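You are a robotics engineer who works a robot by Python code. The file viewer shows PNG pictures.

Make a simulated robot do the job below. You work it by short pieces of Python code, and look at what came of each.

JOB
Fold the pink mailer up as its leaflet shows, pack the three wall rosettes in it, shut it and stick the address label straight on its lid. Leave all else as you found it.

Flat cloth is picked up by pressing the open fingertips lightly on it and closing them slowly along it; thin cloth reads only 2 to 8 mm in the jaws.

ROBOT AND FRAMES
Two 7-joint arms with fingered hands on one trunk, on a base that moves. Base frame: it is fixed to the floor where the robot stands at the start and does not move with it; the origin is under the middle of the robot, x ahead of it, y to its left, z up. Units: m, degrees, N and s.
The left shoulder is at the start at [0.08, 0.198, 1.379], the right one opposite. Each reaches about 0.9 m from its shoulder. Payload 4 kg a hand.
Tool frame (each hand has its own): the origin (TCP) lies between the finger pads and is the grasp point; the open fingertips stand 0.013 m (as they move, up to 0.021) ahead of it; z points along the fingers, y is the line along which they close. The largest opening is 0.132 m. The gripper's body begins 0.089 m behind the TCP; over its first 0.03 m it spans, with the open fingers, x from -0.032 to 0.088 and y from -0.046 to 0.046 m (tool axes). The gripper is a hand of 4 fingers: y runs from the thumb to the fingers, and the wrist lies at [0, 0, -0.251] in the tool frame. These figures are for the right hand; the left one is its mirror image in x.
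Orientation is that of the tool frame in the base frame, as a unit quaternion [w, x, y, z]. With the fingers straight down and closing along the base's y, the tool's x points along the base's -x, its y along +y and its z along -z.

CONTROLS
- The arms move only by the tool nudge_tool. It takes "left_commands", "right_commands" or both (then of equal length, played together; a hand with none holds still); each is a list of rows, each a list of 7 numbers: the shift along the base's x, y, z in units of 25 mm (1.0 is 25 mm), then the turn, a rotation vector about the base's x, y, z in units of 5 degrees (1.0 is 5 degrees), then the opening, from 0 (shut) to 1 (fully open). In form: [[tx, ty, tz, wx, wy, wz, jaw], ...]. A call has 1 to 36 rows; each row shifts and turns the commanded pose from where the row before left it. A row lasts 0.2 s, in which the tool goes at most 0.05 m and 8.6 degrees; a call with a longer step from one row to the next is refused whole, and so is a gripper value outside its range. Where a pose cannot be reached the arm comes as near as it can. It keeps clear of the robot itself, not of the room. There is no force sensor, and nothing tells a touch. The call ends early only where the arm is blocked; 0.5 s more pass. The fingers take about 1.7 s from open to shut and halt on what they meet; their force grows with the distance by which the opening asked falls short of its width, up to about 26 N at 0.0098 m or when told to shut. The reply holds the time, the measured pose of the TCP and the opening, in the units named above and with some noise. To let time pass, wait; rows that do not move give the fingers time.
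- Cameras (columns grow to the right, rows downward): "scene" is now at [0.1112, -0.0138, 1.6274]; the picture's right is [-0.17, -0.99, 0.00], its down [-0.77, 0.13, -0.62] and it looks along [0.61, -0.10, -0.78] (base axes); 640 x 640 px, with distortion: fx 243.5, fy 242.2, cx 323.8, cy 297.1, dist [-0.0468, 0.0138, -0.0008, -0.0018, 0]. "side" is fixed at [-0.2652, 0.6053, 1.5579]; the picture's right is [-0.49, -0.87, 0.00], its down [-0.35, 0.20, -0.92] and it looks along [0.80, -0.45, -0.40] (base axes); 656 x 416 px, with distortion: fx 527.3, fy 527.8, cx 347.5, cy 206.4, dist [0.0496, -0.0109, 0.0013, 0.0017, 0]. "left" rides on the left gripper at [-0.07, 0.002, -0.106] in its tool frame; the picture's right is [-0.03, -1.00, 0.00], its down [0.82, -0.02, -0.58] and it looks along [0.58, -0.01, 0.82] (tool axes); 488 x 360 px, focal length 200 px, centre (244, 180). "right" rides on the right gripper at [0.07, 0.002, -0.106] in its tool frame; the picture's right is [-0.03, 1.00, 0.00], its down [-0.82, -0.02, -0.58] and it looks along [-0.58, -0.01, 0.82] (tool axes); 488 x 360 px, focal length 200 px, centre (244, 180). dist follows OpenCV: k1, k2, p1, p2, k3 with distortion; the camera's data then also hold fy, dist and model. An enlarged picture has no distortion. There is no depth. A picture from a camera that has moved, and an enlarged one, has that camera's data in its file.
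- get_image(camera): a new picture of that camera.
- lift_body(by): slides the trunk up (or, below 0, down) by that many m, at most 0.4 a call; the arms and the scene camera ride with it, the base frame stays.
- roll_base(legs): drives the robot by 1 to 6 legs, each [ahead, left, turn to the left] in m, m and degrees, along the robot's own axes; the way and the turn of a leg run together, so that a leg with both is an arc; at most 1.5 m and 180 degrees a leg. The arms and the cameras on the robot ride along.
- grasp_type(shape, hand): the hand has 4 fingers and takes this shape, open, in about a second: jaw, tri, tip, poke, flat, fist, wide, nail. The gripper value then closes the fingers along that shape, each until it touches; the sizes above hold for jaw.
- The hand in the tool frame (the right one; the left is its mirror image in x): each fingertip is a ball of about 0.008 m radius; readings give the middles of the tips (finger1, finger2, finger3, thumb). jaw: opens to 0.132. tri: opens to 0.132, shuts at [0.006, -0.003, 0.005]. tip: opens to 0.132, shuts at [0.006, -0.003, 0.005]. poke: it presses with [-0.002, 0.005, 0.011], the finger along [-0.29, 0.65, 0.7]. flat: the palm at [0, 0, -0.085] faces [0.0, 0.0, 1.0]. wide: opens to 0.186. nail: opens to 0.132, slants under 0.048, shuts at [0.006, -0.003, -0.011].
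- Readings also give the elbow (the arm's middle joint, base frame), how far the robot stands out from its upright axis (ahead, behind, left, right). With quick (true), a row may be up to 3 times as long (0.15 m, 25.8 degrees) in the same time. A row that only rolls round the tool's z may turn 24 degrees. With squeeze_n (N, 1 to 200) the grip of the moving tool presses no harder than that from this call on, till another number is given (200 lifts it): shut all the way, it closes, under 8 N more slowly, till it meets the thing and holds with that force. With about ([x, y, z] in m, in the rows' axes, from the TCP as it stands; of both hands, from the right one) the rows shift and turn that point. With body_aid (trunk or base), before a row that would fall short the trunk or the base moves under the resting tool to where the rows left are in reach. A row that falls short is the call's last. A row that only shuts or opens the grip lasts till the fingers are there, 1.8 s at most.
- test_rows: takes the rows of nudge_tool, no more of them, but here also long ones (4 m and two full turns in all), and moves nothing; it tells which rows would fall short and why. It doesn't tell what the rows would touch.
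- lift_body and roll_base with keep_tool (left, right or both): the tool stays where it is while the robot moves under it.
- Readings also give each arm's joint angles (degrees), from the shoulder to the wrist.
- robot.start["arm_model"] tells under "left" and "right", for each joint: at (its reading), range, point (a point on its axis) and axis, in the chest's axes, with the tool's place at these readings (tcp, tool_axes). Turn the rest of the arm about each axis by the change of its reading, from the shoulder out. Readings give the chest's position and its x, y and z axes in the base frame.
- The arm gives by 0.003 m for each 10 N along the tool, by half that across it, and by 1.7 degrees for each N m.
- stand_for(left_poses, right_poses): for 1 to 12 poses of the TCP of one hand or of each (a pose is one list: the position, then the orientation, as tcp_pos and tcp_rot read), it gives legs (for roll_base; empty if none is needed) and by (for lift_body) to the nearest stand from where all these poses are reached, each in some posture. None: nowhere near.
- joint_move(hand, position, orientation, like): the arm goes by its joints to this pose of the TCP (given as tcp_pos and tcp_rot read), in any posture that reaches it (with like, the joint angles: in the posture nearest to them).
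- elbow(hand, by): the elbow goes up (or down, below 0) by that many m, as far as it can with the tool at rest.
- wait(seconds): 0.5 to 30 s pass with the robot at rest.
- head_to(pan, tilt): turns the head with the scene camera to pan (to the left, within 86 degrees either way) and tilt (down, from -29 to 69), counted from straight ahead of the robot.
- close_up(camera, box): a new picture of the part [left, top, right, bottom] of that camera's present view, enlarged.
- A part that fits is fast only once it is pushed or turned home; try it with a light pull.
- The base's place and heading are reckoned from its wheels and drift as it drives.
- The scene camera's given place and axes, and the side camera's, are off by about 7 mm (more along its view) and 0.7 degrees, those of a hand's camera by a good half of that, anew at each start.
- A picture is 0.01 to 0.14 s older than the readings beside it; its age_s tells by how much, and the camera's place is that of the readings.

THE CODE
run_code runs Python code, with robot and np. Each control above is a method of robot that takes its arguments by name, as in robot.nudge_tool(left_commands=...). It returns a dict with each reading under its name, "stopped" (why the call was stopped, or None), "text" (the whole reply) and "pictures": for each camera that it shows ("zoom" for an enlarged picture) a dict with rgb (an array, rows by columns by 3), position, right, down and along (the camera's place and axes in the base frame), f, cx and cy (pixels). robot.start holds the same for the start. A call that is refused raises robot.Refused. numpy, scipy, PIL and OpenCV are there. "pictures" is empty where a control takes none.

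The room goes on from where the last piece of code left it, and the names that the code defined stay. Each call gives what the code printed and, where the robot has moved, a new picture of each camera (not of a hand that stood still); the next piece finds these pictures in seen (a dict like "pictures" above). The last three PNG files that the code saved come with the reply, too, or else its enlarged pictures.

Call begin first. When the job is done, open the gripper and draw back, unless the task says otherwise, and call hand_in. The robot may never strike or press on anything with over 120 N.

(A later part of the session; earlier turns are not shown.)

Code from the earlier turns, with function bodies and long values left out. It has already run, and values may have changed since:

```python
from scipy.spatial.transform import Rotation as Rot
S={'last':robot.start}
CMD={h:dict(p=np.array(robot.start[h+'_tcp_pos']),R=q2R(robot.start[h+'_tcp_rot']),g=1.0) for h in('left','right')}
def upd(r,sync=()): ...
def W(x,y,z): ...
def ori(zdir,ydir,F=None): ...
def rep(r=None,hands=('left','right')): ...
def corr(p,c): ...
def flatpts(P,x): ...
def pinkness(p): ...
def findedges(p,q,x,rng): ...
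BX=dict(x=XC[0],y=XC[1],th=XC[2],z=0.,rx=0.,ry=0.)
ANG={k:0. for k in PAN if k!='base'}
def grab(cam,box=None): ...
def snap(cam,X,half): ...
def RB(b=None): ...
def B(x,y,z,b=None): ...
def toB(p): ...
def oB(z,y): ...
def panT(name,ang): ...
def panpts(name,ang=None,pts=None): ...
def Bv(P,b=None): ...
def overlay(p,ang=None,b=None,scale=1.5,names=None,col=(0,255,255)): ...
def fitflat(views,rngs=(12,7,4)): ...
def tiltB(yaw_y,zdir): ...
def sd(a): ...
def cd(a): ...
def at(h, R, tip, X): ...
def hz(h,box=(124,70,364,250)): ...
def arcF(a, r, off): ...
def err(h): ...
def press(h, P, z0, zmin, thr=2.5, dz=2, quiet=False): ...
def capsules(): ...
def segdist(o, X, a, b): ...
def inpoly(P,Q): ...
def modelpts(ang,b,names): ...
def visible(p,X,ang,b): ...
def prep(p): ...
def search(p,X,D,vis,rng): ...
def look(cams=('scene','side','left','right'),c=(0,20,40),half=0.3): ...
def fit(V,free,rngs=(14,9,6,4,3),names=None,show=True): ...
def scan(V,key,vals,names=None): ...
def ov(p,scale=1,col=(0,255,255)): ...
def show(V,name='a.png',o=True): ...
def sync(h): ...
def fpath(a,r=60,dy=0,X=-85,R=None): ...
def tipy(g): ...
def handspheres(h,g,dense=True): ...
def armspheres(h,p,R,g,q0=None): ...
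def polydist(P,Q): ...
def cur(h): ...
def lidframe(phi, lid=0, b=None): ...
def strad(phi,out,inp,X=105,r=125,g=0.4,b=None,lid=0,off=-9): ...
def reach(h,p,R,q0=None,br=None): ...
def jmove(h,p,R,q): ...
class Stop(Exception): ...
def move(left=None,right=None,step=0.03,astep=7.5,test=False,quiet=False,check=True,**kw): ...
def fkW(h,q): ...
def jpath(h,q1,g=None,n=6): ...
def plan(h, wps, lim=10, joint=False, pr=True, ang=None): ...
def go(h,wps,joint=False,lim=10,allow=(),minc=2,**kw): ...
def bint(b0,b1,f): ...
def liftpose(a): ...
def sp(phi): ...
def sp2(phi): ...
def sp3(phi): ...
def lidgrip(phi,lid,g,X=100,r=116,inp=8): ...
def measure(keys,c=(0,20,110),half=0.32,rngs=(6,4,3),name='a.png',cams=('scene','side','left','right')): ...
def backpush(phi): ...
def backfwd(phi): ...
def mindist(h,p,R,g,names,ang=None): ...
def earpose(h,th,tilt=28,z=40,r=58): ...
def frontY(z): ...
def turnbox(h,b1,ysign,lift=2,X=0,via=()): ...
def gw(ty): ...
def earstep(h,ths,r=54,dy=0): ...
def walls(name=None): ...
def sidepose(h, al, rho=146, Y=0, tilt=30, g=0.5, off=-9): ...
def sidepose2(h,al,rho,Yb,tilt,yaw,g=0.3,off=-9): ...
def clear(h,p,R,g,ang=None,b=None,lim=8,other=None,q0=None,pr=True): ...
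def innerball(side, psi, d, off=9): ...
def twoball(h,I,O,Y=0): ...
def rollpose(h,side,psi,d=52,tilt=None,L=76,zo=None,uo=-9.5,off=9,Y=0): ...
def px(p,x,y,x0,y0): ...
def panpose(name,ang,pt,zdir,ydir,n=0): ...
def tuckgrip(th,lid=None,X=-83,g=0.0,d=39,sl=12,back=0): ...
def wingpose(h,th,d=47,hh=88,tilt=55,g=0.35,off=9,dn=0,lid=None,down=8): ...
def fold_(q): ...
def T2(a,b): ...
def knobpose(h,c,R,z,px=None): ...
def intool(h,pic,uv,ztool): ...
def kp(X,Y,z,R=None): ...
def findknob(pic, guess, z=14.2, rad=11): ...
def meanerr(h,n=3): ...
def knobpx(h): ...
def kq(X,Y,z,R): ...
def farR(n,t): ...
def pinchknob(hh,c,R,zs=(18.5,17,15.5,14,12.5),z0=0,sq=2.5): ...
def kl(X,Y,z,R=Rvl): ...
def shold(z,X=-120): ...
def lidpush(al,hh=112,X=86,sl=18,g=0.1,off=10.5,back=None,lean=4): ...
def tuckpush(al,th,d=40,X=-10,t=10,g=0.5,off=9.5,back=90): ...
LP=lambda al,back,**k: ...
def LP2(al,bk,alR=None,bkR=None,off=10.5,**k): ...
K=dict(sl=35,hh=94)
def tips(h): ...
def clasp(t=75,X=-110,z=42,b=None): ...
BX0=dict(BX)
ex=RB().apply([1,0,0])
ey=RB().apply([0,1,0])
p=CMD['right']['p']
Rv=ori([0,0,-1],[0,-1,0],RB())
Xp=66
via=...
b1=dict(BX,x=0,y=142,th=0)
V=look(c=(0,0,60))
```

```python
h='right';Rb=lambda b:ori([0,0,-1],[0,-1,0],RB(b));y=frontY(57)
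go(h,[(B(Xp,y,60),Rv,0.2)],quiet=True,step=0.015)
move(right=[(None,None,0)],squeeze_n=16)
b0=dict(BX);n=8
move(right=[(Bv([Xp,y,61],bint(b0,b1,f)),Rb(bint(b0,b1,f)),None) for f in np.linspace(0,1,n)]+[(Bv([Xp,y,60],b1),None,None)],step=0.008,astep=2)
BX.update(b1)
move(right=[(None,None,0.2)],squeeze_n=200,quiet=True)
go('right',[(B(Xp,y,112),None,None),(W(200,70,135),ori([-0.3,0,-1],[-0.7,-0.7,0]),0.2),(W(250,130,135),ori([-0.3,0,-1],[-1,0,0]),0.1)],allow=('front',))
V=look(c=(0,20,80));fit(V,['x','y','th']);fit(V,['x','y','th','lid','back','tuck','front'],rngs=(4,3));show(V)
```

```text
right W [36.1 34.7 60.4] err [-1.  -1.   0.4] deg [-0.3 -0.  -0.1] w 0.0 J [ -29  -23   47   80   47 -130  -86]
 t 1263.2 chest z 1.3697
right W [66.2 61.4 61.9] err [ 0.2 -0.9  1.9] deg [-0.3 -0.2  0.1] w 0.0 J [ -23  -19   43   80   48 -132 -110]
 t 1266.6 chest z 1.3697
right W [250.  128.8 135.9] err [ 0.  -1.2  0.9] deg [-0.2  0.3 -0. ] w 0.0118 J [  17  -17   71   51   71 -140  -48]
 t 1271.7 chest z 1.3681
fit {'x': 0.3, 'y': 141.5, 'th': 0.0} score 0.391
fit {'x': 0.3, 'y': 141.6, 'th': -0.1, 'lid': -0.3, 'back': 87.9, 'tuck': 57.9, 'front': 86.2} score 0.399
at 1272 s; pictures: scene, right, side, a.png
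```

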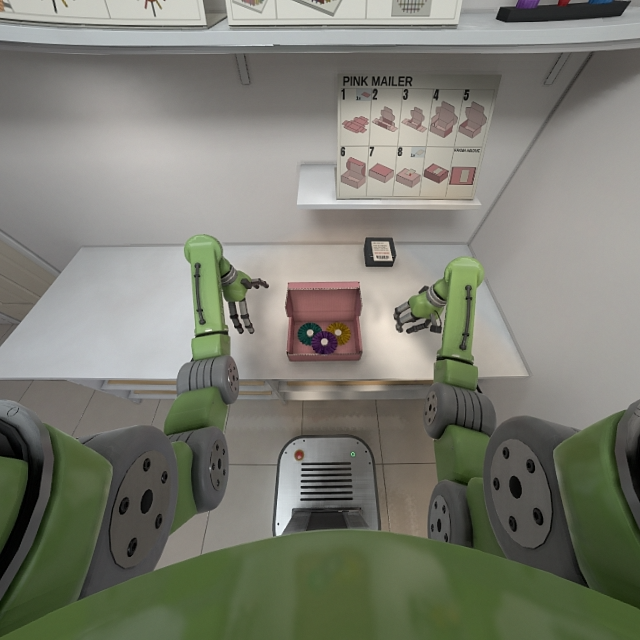

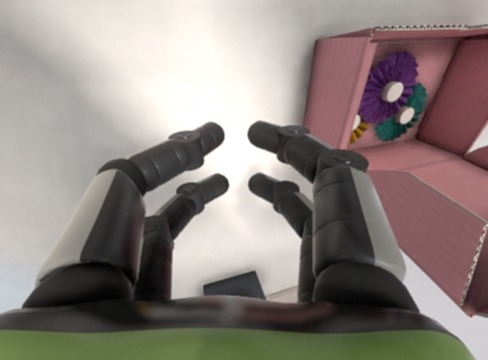

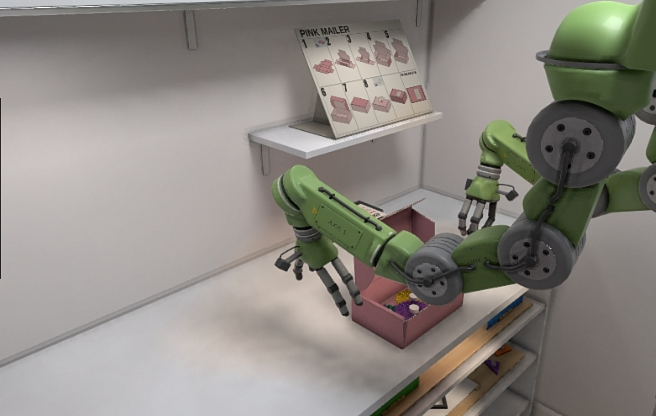

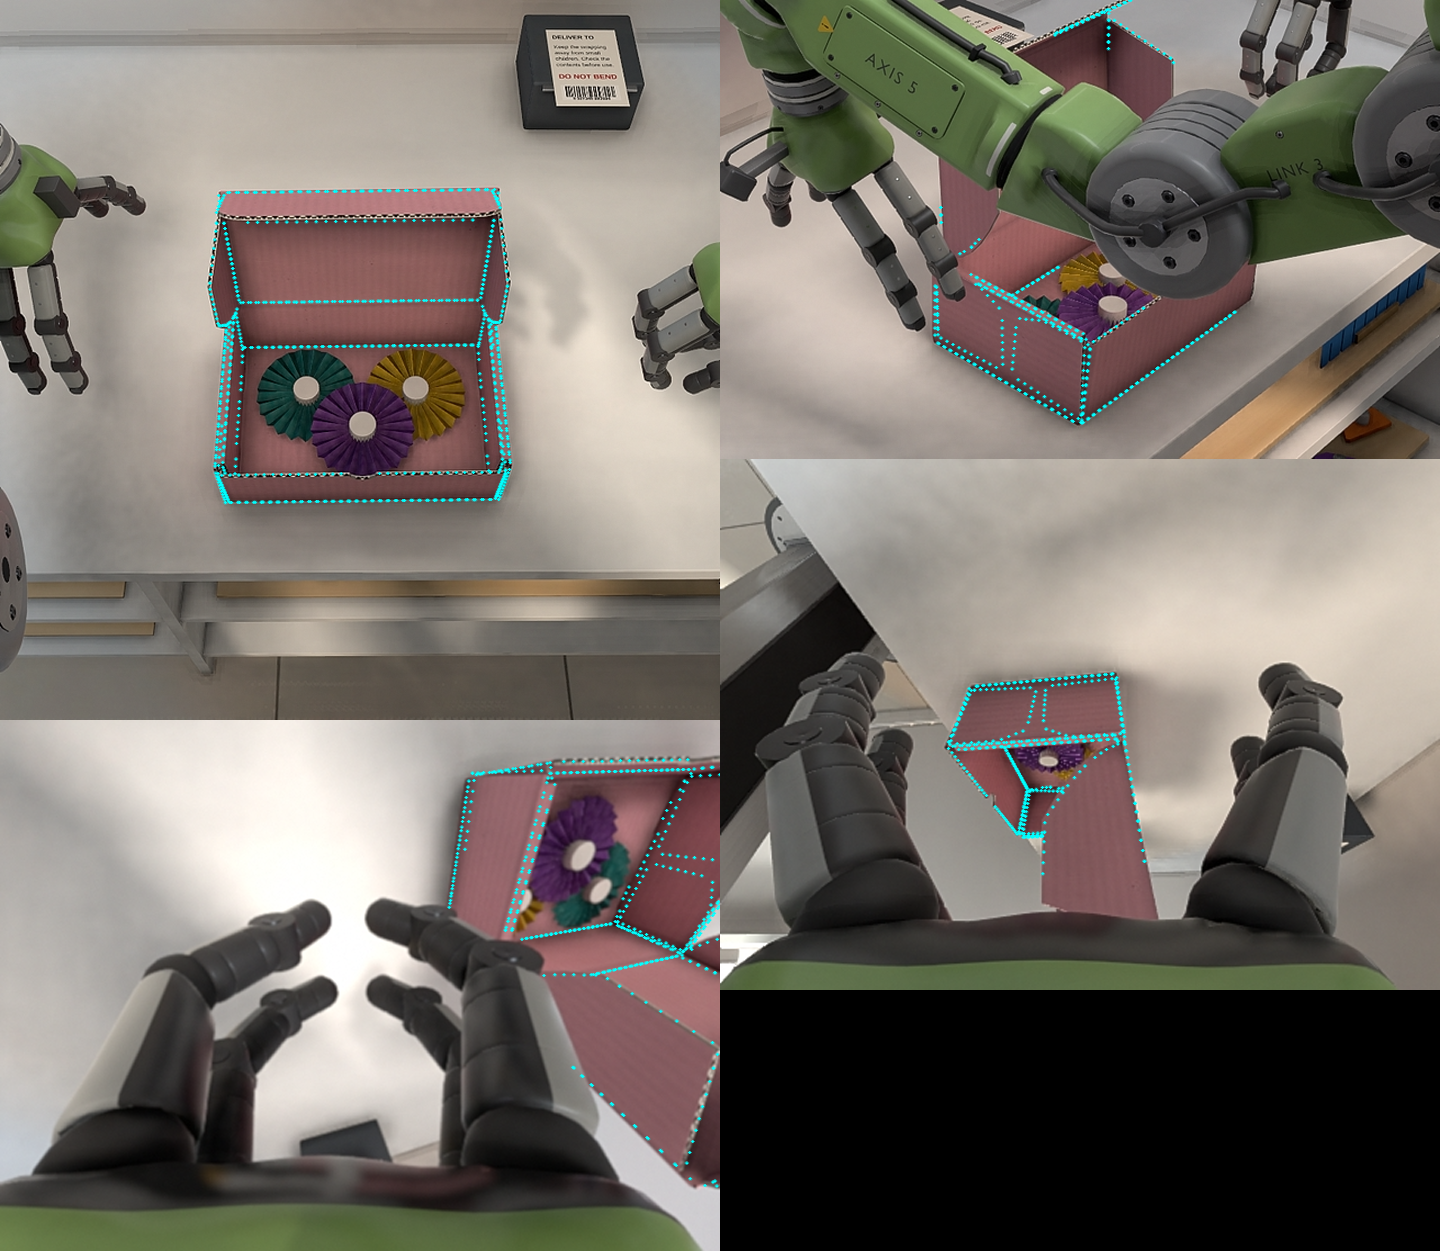

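```python
move(left=[(W(-270,165,150),None,0.5)])
r=robot.lift_body(by=-0.04,keep_tool='both');upd(r,['left','right']);CMD['left']['g']=0.5;CMD['right']['g']=0.1;rep()
R0=CMD['left']['R']
pc,Rc=clasp(76,X=-109,z=42)
zc=Rc.apply([0,0,1])
Ra=R0*Rot.from_rotvec([0,0,np.radians(90)]);Rb2=R0*Rot.from_rotvec([0,0,np.radians(175)])
w=[(None,Ra,0.5),(None,Rb2,0.5),(W(-230,142,100),oB([sd(55),0,-cd(55)],[0,1,0]),0.9),(pc-zc*0.045,Rc,1.0)]
move(left=w,test=True)
for P in w[2:]: clear('left',*P)
print(reach('left',CMD['left']['p'],Ra),reach('left',CMD['left']['p'],Rb2))
```

```text
left W [-270.3  165.1  152.8] err [-0.3  0.1  2.8] deg [ 0.2 -0.3 -0.1] w 0.1213 J [  18    3   46   61   81 -155 -135]
 t 1272.5 chest z 1.3809
left W [-270.1  165.3  154.2] err [0. 0. 0.] deg [0. 0. 0.] w 0.0542 J [  18    3   48   61   85 -159 -130]
right W [251.3 129.  137.7] err [0. 0. 0.] deg [0. 0. 0.] w 0.0118 J [  17  -15   64   57   74 -144  -45]
 t 1274.7 chest z 1.3712
left hand would fall short: row 7, 8, 9, 10, 11, 12, 13, 14, 15, 16, 17, 18, 19, 20, 21, 22, 23, 24, 28, 29, 30, 31, 32, 33, 34 (row 7: joint 6, 7 at its end (1 is at the shoulder); short by 0.001 m and 5.0 degrees; another posture of the arm reaches the last pose; with body_aid the robot looks for a place from which the rows are in reach)
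left reach [  31    8   38   37  105 -143   32] {}
left reach [  27   32    5   18  109 -129    5] {}
(True, array([  18.,   -5.,   71.,   37.,   68., -139.,  121.])) (True, array([  18.,   -1.,   56.,   53.,   78., -151.,   47.]))
at 1275 s; pictures: scene, left, side
```

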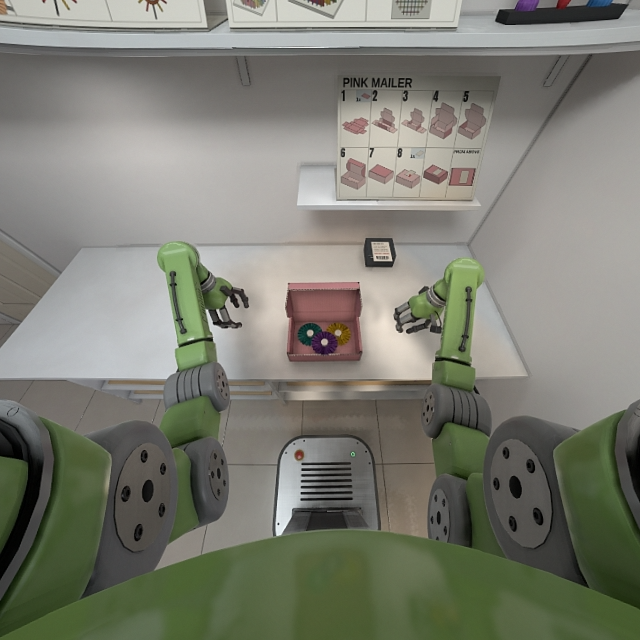

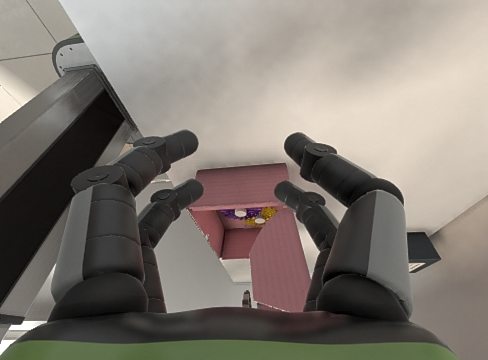

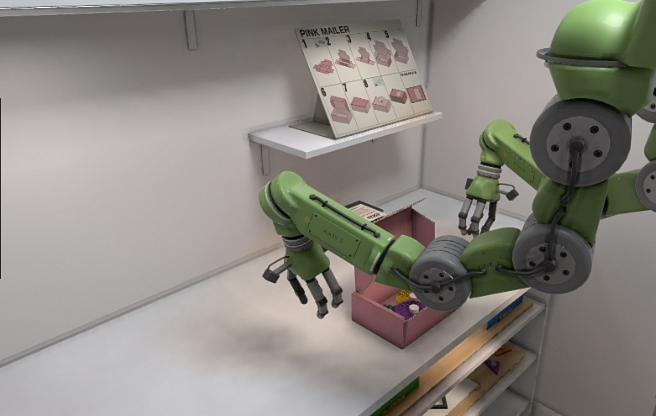

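```python
Ra=R0*Rot.from_rotvec([0,0,np.radians(-90)]);Rb2=R0*Rot.from_rotvec([0,0,np.radians(-175)])
w=[(None,Ra,0.5),(None,Rb2,0.5),(W(-215,142,90),oB([sd(55),0,-cd(55)],[0,1,0]),1.0)]
move(left=w)
r=robot.lift_body(by=1.325-S['last']['chest position'][2],keep_tool='both');print(r['stopped']);upd(r,['left','right']);CMD['left']['g']=1.0;CMD['right']['g']=0.1;rep()
move(left=[(pc-zc*0.04,Rc,1.0)])
V=look(c=(-90,0,60),half=0.2);show(V)
```

```text
left W [-213.8  139.8   91. ] err [ 1.2 -2.2  1. ] deg [-0.   0.   0.2] w 0.1851 J [  30    3   60   12   95 -131   18]
 t 1281.8 chest z 1.3605
None
left W [-214.   139.9   91. ] err [0. 0. 0.] deg [0. 0. 0.] w 0.1851 J [  30    2   61   14   97 -134   21]
right W [249.8 128.3 136.9] err [0. 0. 0.] deg [0. 0. 0.] w 0.0118 J [  17  -16   69   56   78 -149  -40]
 t 1283.9 chest z 1.3489
left W [-148.8  143.9   50.5] err [-2.2  2.2 -0.9] deg [ 0.  -0.3  0.1] w 0.1851 J [  26   17   37    6  112 -132   11]
 t 1285.0 chest z 1.329
at 1285 s; pictures: scene, left, side, a.png
```

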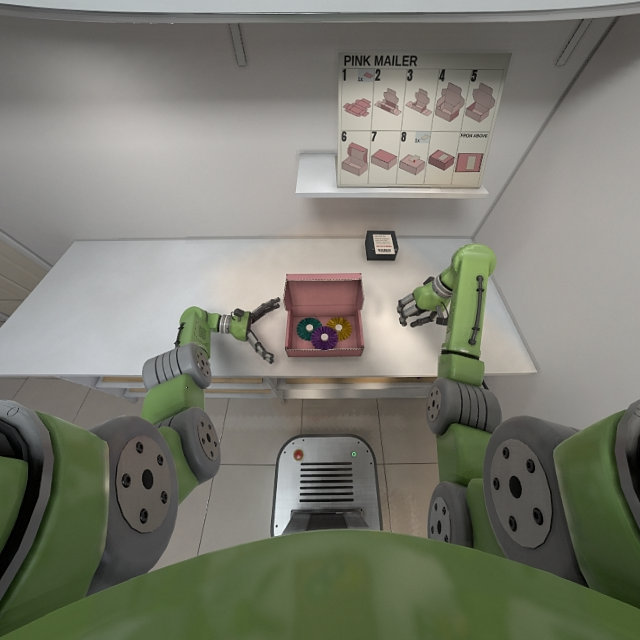

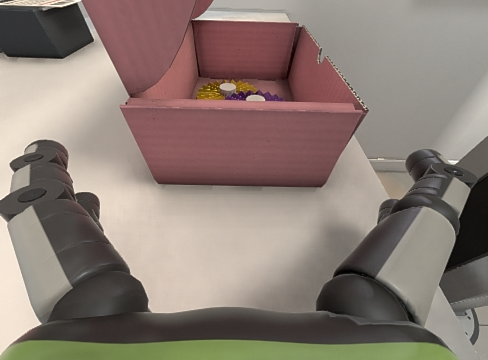

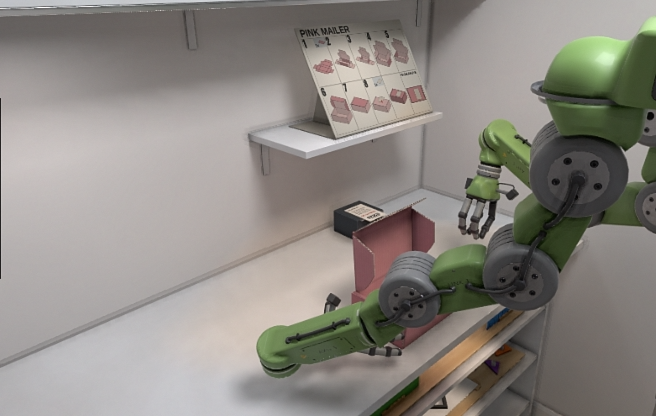

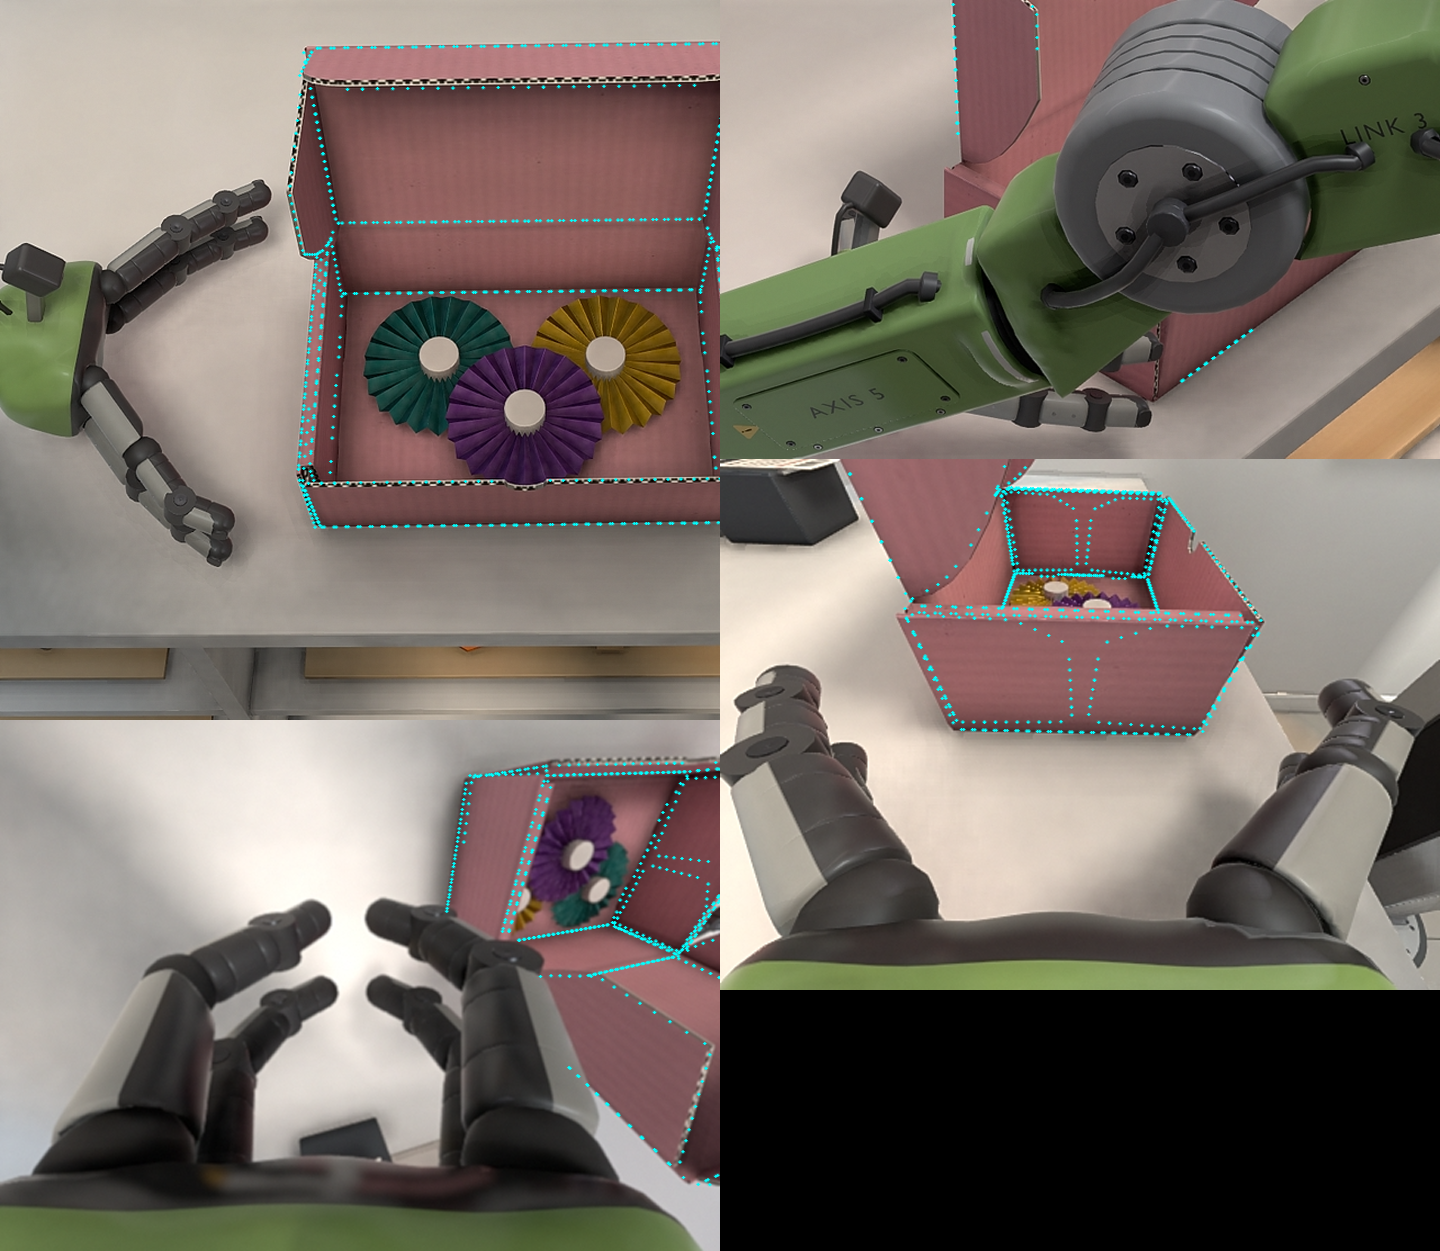

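```python
pc,Rc=clasp(76,X=-108,z=42);pc=pc+RB().apply([0,-0.0012,0])
move(left=[(pc,Rc,1.0)],step=0.012)
move(left=[(None,None,0.9)],quiet=True)
r=move(left=[(None,None,0.6)],squeeze_n=15)
r=robot.wait(seconds=0.5);print(r['left_grip_width'],np.round(np.array(r['left_fingertips'])*1000,0).tolist())
V=look(c=(-90,0,60),half=0.2);fit(V,['x','y','th','lid','back','front'],rngs=(4,3));show(V)
```

```text
left W [-108.1  141.6   42.2] err [-1.3  1.1  0.4] deg [0.  0.  0.3] w 0.1851 J [  22   11   40    9  111 -125    9]
 t 1286.2 chest z 1.3291
left W [-108.4  141.3   42.3] err [-1.6  0.8  0.5] deg [ 0.1 -0.   0.2] w 0.1548 J [  22   11   40    9  111 -125    9]
 t 1288.4 chest z 1.3284
0.1543 [[-18.0, 84.0, -0.0], [18.0, 82.0, 1.0], [18.0, -84.0, -1.0], [-19.0, -85.0, -2.0]]
fit {'x': 2.8, 'y': 141.4, 'th': 0.2, 'lid': -3.2, 'back': 89.9, 'front': 88.8} score 0.352
at 1289 s; pictures: scene, left, side, a.png
```

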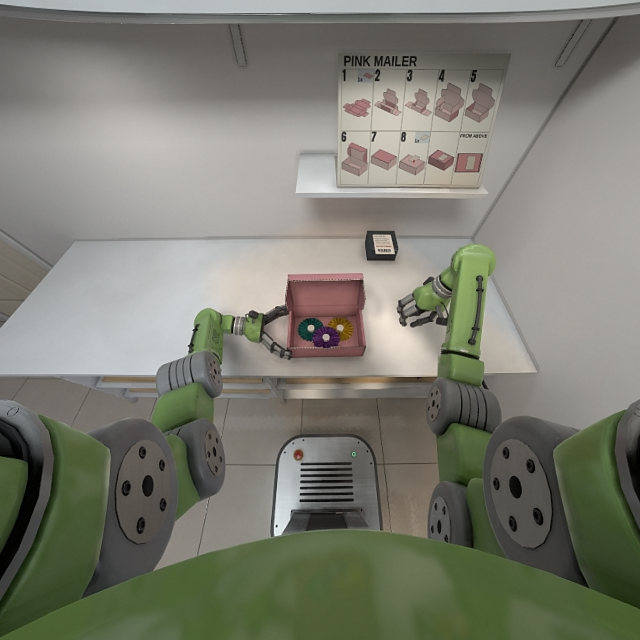

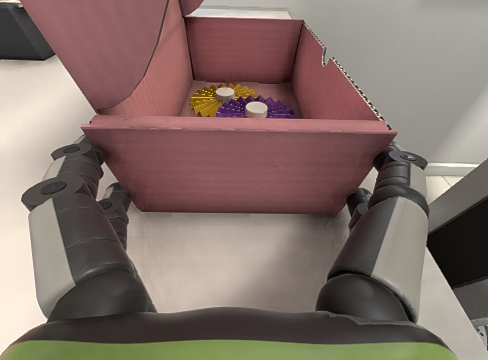

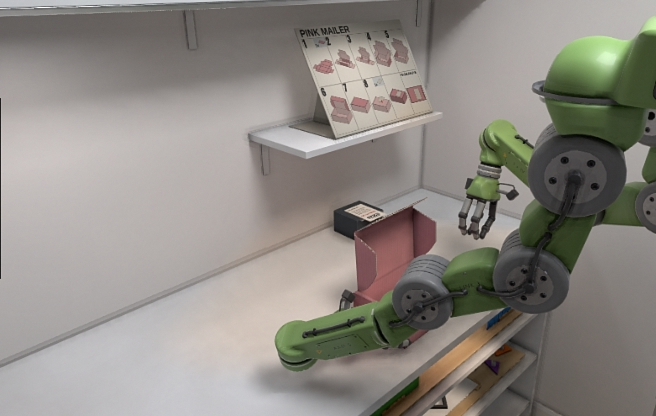

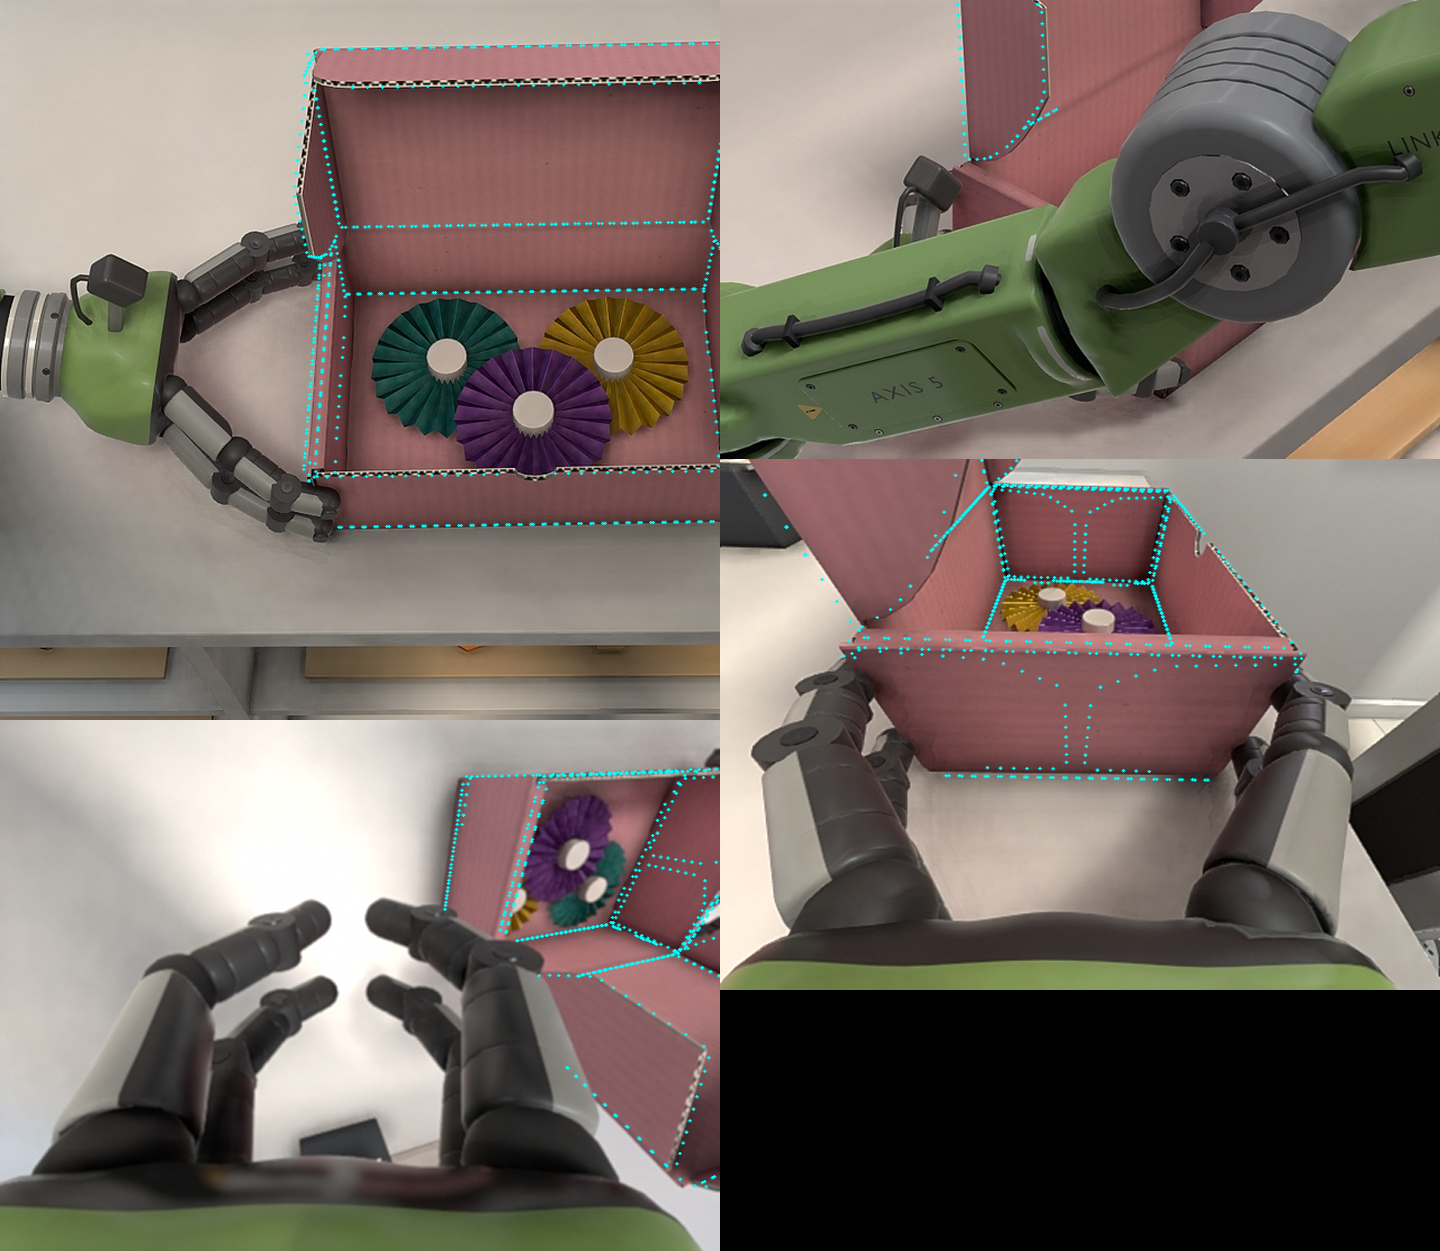

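```python
BX['x']=5;ANG.update(front=90,lid=-1,back=89);fit(V,['x','y','th','lid','back','front'],rngs=(3,2));show(V,'b.png')
ex=RB().apply([1,0,0]);ey=RB().apply([0,1,0])
K=dict(sl=33,hh=100,X=80)
p,R,g=LP(ANG['lid'],ANG['back'],off=24,**K)
go('right',[(p+ex*0.11-ey*0.05,R,g),(p+ex*0.065,R,g),(p,R,g)])
move(right=[LP(ANG['lid'],ANG['back'],**K),LP(3,91,**K),LP(9,91,**K),LP(15,91,**K)],step=0.012,astep=4)
ANG.update(lid=15,back=91)
V=look(c=(0,20,100));fit(V,['x','y','th','lid','back','tuck'],rngs=(9,6,4,3));show(V);print(err('left'),S['last']['left_grip_width'])
```

```text
fit {'x': 5.2, 'y': 141.3, 'th': 0.3, 'lid': -2.6, 'back': 89.7, 'front': 90.4} score 0.389
right W [ 88.  264.1 177.8] err [ 0.3 -1.3 -0.1] deg [ 0.1 -0.2  0.1] w 0.0118 J [  10   32   38   18  102 -129  -49]
 t 1291.6 chest z 1.3339
right W [ 87.3 216.5 185.5] err [-0.7  0.7  1.4] deg [-0.2  0.1  0.2] w 0.0119 J [  12    0   58   40  102 -125  -59]
 t 1293.6 chest z 1.3384
fit {'x': 5.8, 'y': 140.0, 'th': 0.4, 'lid': 16.3, 'back': 89.3, 'tuck': 58.9} score 0.458
[-2.8  0.2 -0.8] 0.1548
at 1294 s; pictures: scene, right, side, b.png, a.png
```

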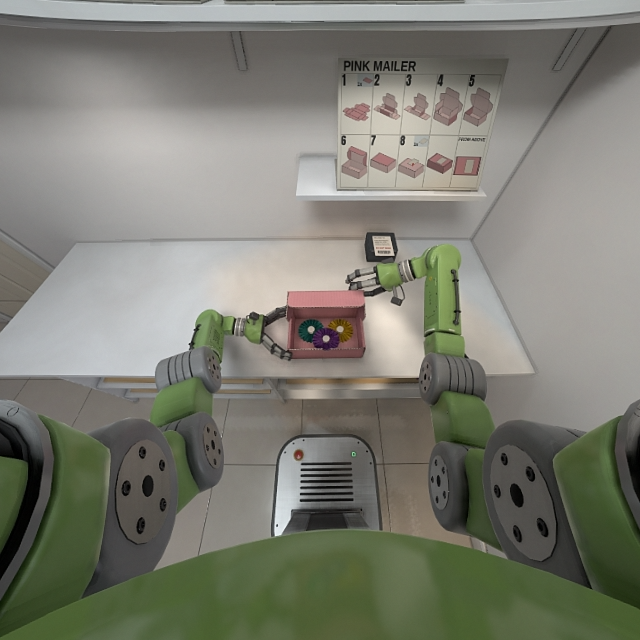

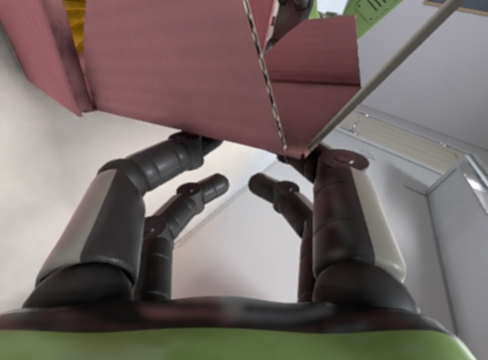

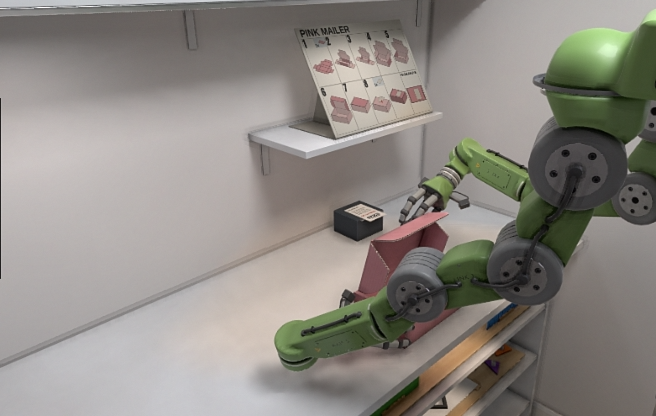

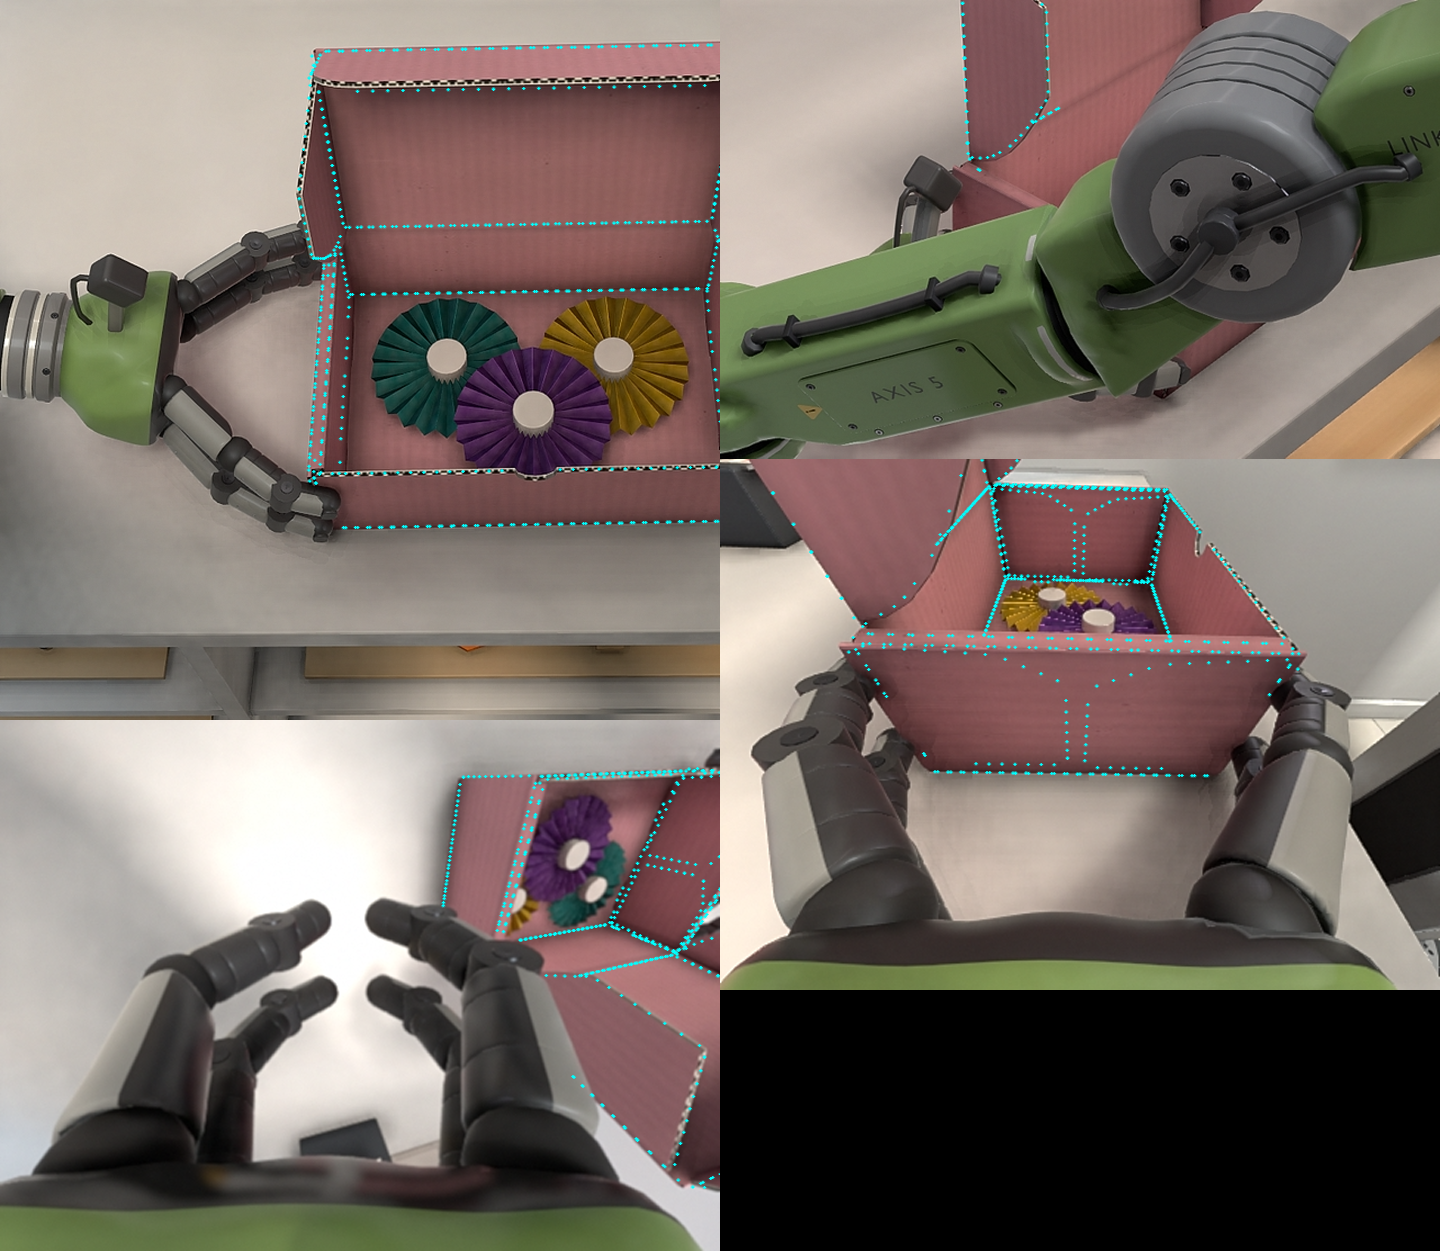

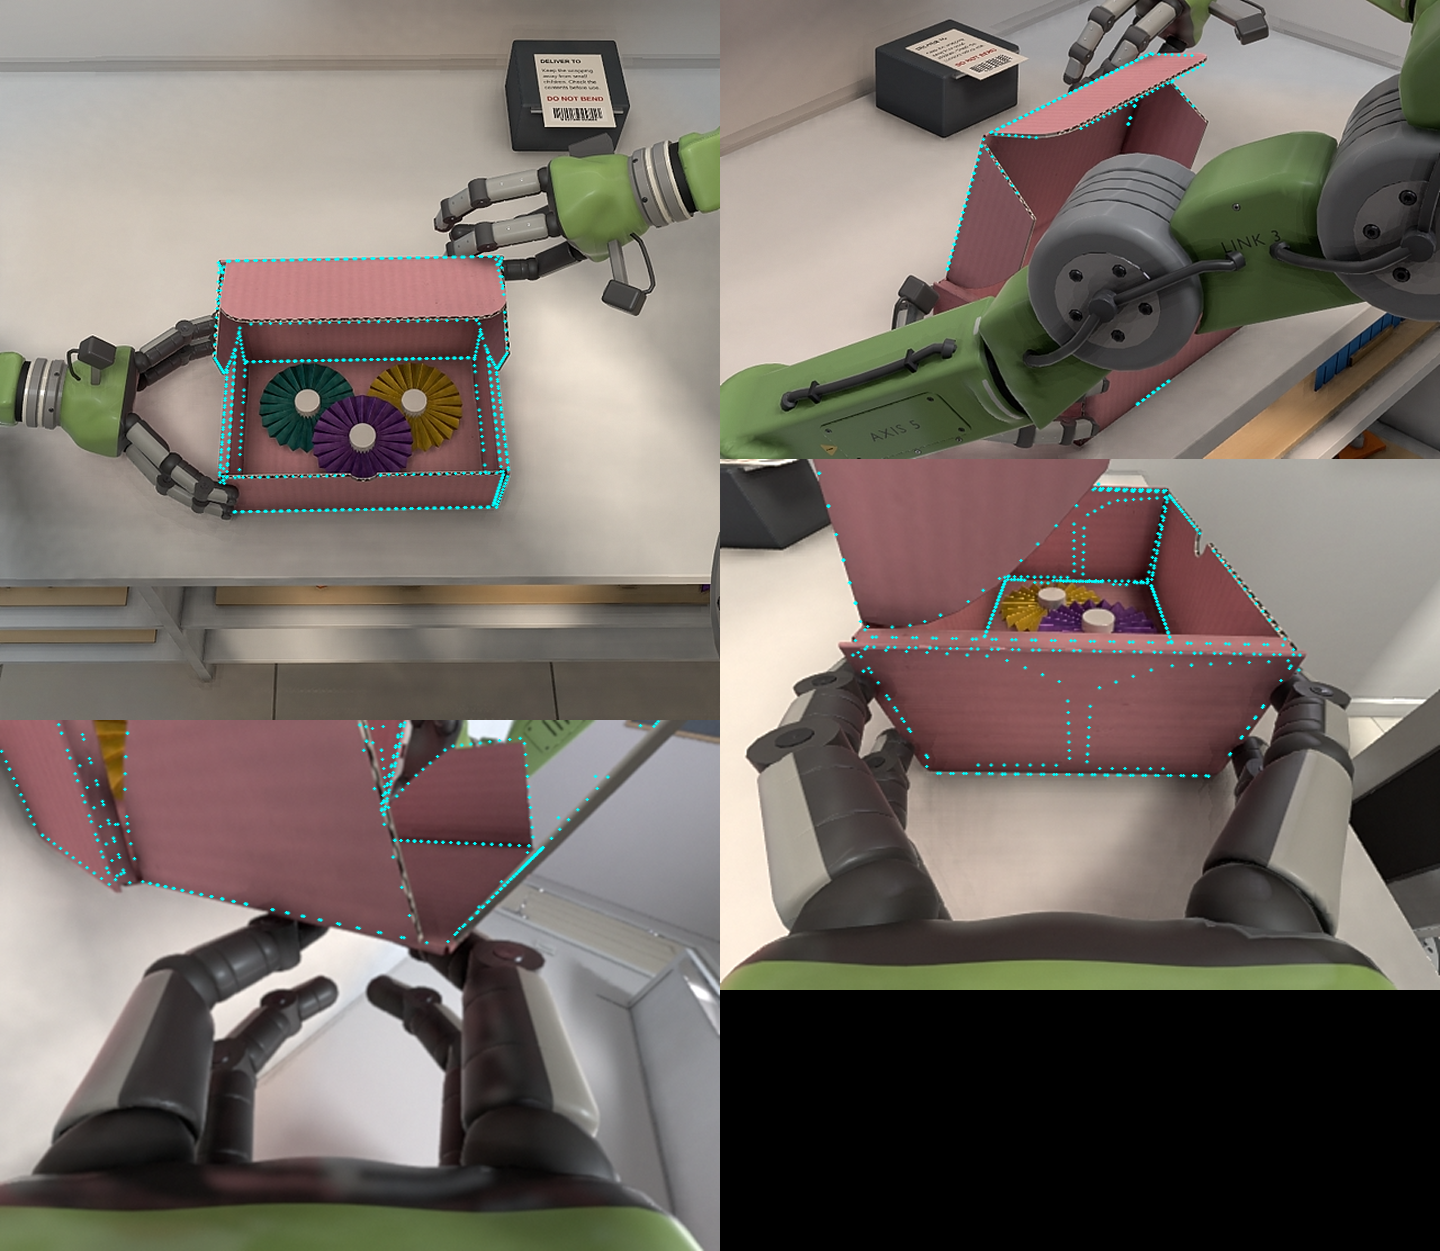

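```python
move(right=[LP(a,90,**K) for a in (20,24,28,32)],step=0.008,astep=3)
ANG.update(lid=32,back=90)
V=look(c=(0,20,100),half=0.2);fit(V,['x','y','th','lid','back','tuck','wingL','wingR'],rngs=(6,4,3));show(V,o=False);print(err('left'),S['last']['left_grip_width'])
```

```text
right W [ 87.9 186.9 181.5] err [-0.7  0.1  1.7] deg [-0.2 -0.2 -0.1] w 0.0118 J [  14  -15   60   56   99 -117  -75]
 t 1295.4 chest z 1.3384
fit {'x': 5.6, 'y': 139.5, 'th': 0.2, 'lid': 31.9, 'back': 89.1, 'tuck': 59.0, 'wingL': 88.8, 'wingR': 86.9} score 0.469
[-2.7  0.2 -0.8] 0.1548
at 1295 s; pictures: scene, right, side, a.png
```

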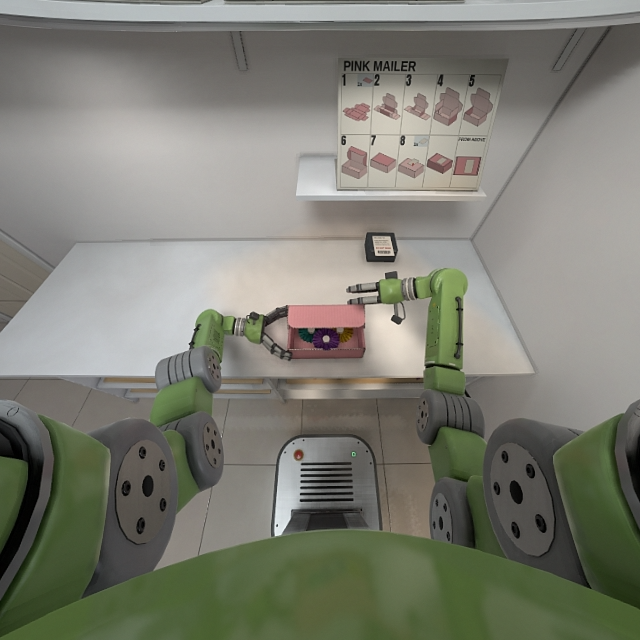

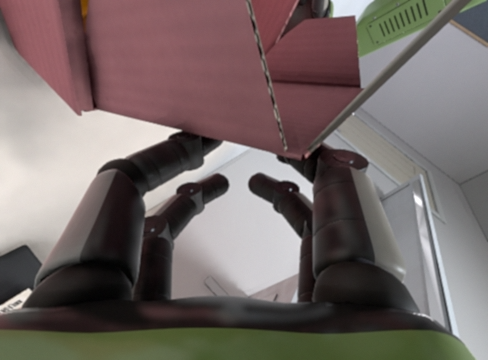

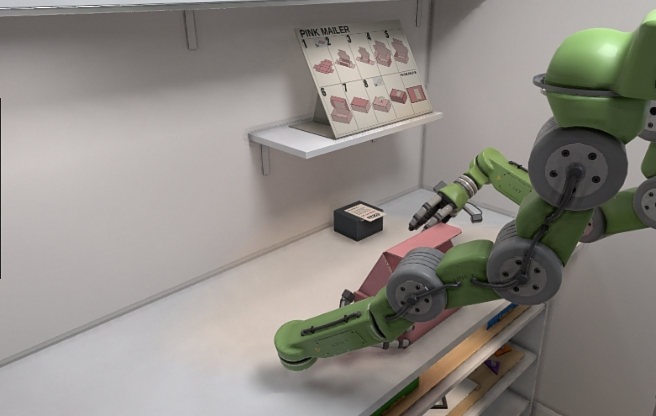

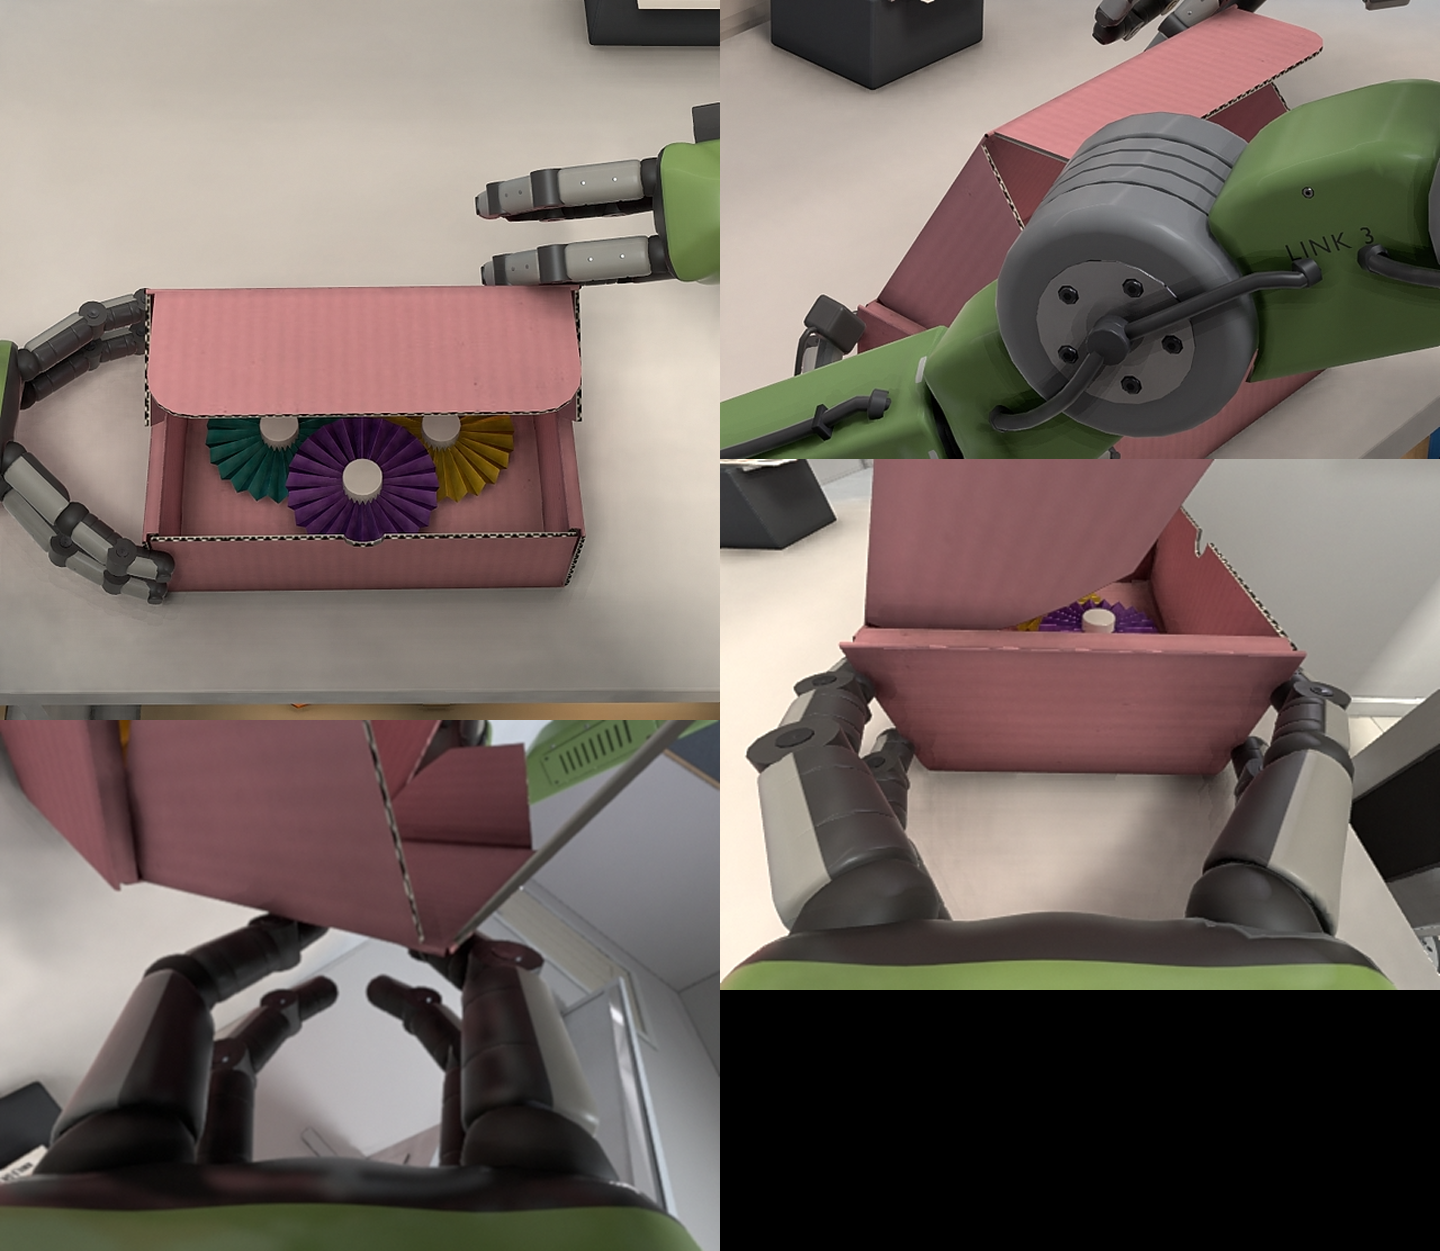

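```python
move(right=[LP(a,90,**K) for a in (36,40,44,48,52)],step=0.008,astep=3)
ANG.update(lid=52,back=90)
V=look(c=(0,0,100),half=0.2);fit(V,['x','y','th','lid','back','tuck'],rngs=(6,4,3));show(V,o=False);print(err('left'),S['last']['left_grip_width'])
for a in (60,66,72): clear('right',*LP(a,90,**K),ang=dict(ANG,lid=a))
```

```text
right W [ 89.4 153.6 163.8] err [0.7 0.5 0.2] deg [-0.1 -0.   0.1] w 0.0117 J [  17  -28   54   72   99 -105 -103]
 t 1297.9 chest z 1.3387
fit {'x': 5.2, 'y': 139.4, 'th': 0.4, 'lid': 52.1, 'back': 88.9, 'tuck': 61.0} score 0.425
[-2.8  0.2 -0.8] 0.1548
right reach [  18  -30   50   75  101 -100 -115] {'lid:Ptip': -1, 'lid:Pd': -1, 'lid:Pm': -1, 'lid:Pp': 4, 'lid:Mtip': -1, 'lid:Md': -1, 'lid:Mm': 0, 'tuck:Pm': -1, 'tuck:Pp': 4, 'wingR:Md': 0, 'wingR:Mm': 0}
right reach [  19  -31   47   76  103  -98 -125] {'lid:Ptip': -1, 'lid:Pd': -1, 'lid:Pm': -1, 'lid:Pp': 4, 'lid:Mtip': -1, 'lid:Md': -1, 'lid:Mm': 0, 'tuck:Pm': -1, 'tuck:Pp': 4, 'wingR:Md': 0, 'wingR:Mm': 0}
right reach [  20  -32   44   76  105  -96 -135] {'lid:Ptip': -1, 'lid:Pd': -1, 'lid:Pm': -1, 'lid:Pp': 4, 'lid:Mtip': -1, 'lid:Md': -1, 'lid:Mm': 1, 'tuck:Pm': -1, 'tuck:Pp': 4, 'wingR:Md': 0, 'wingR:Mm': 1}
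at 1298 s; pictures: scene, right, side, a.png
```

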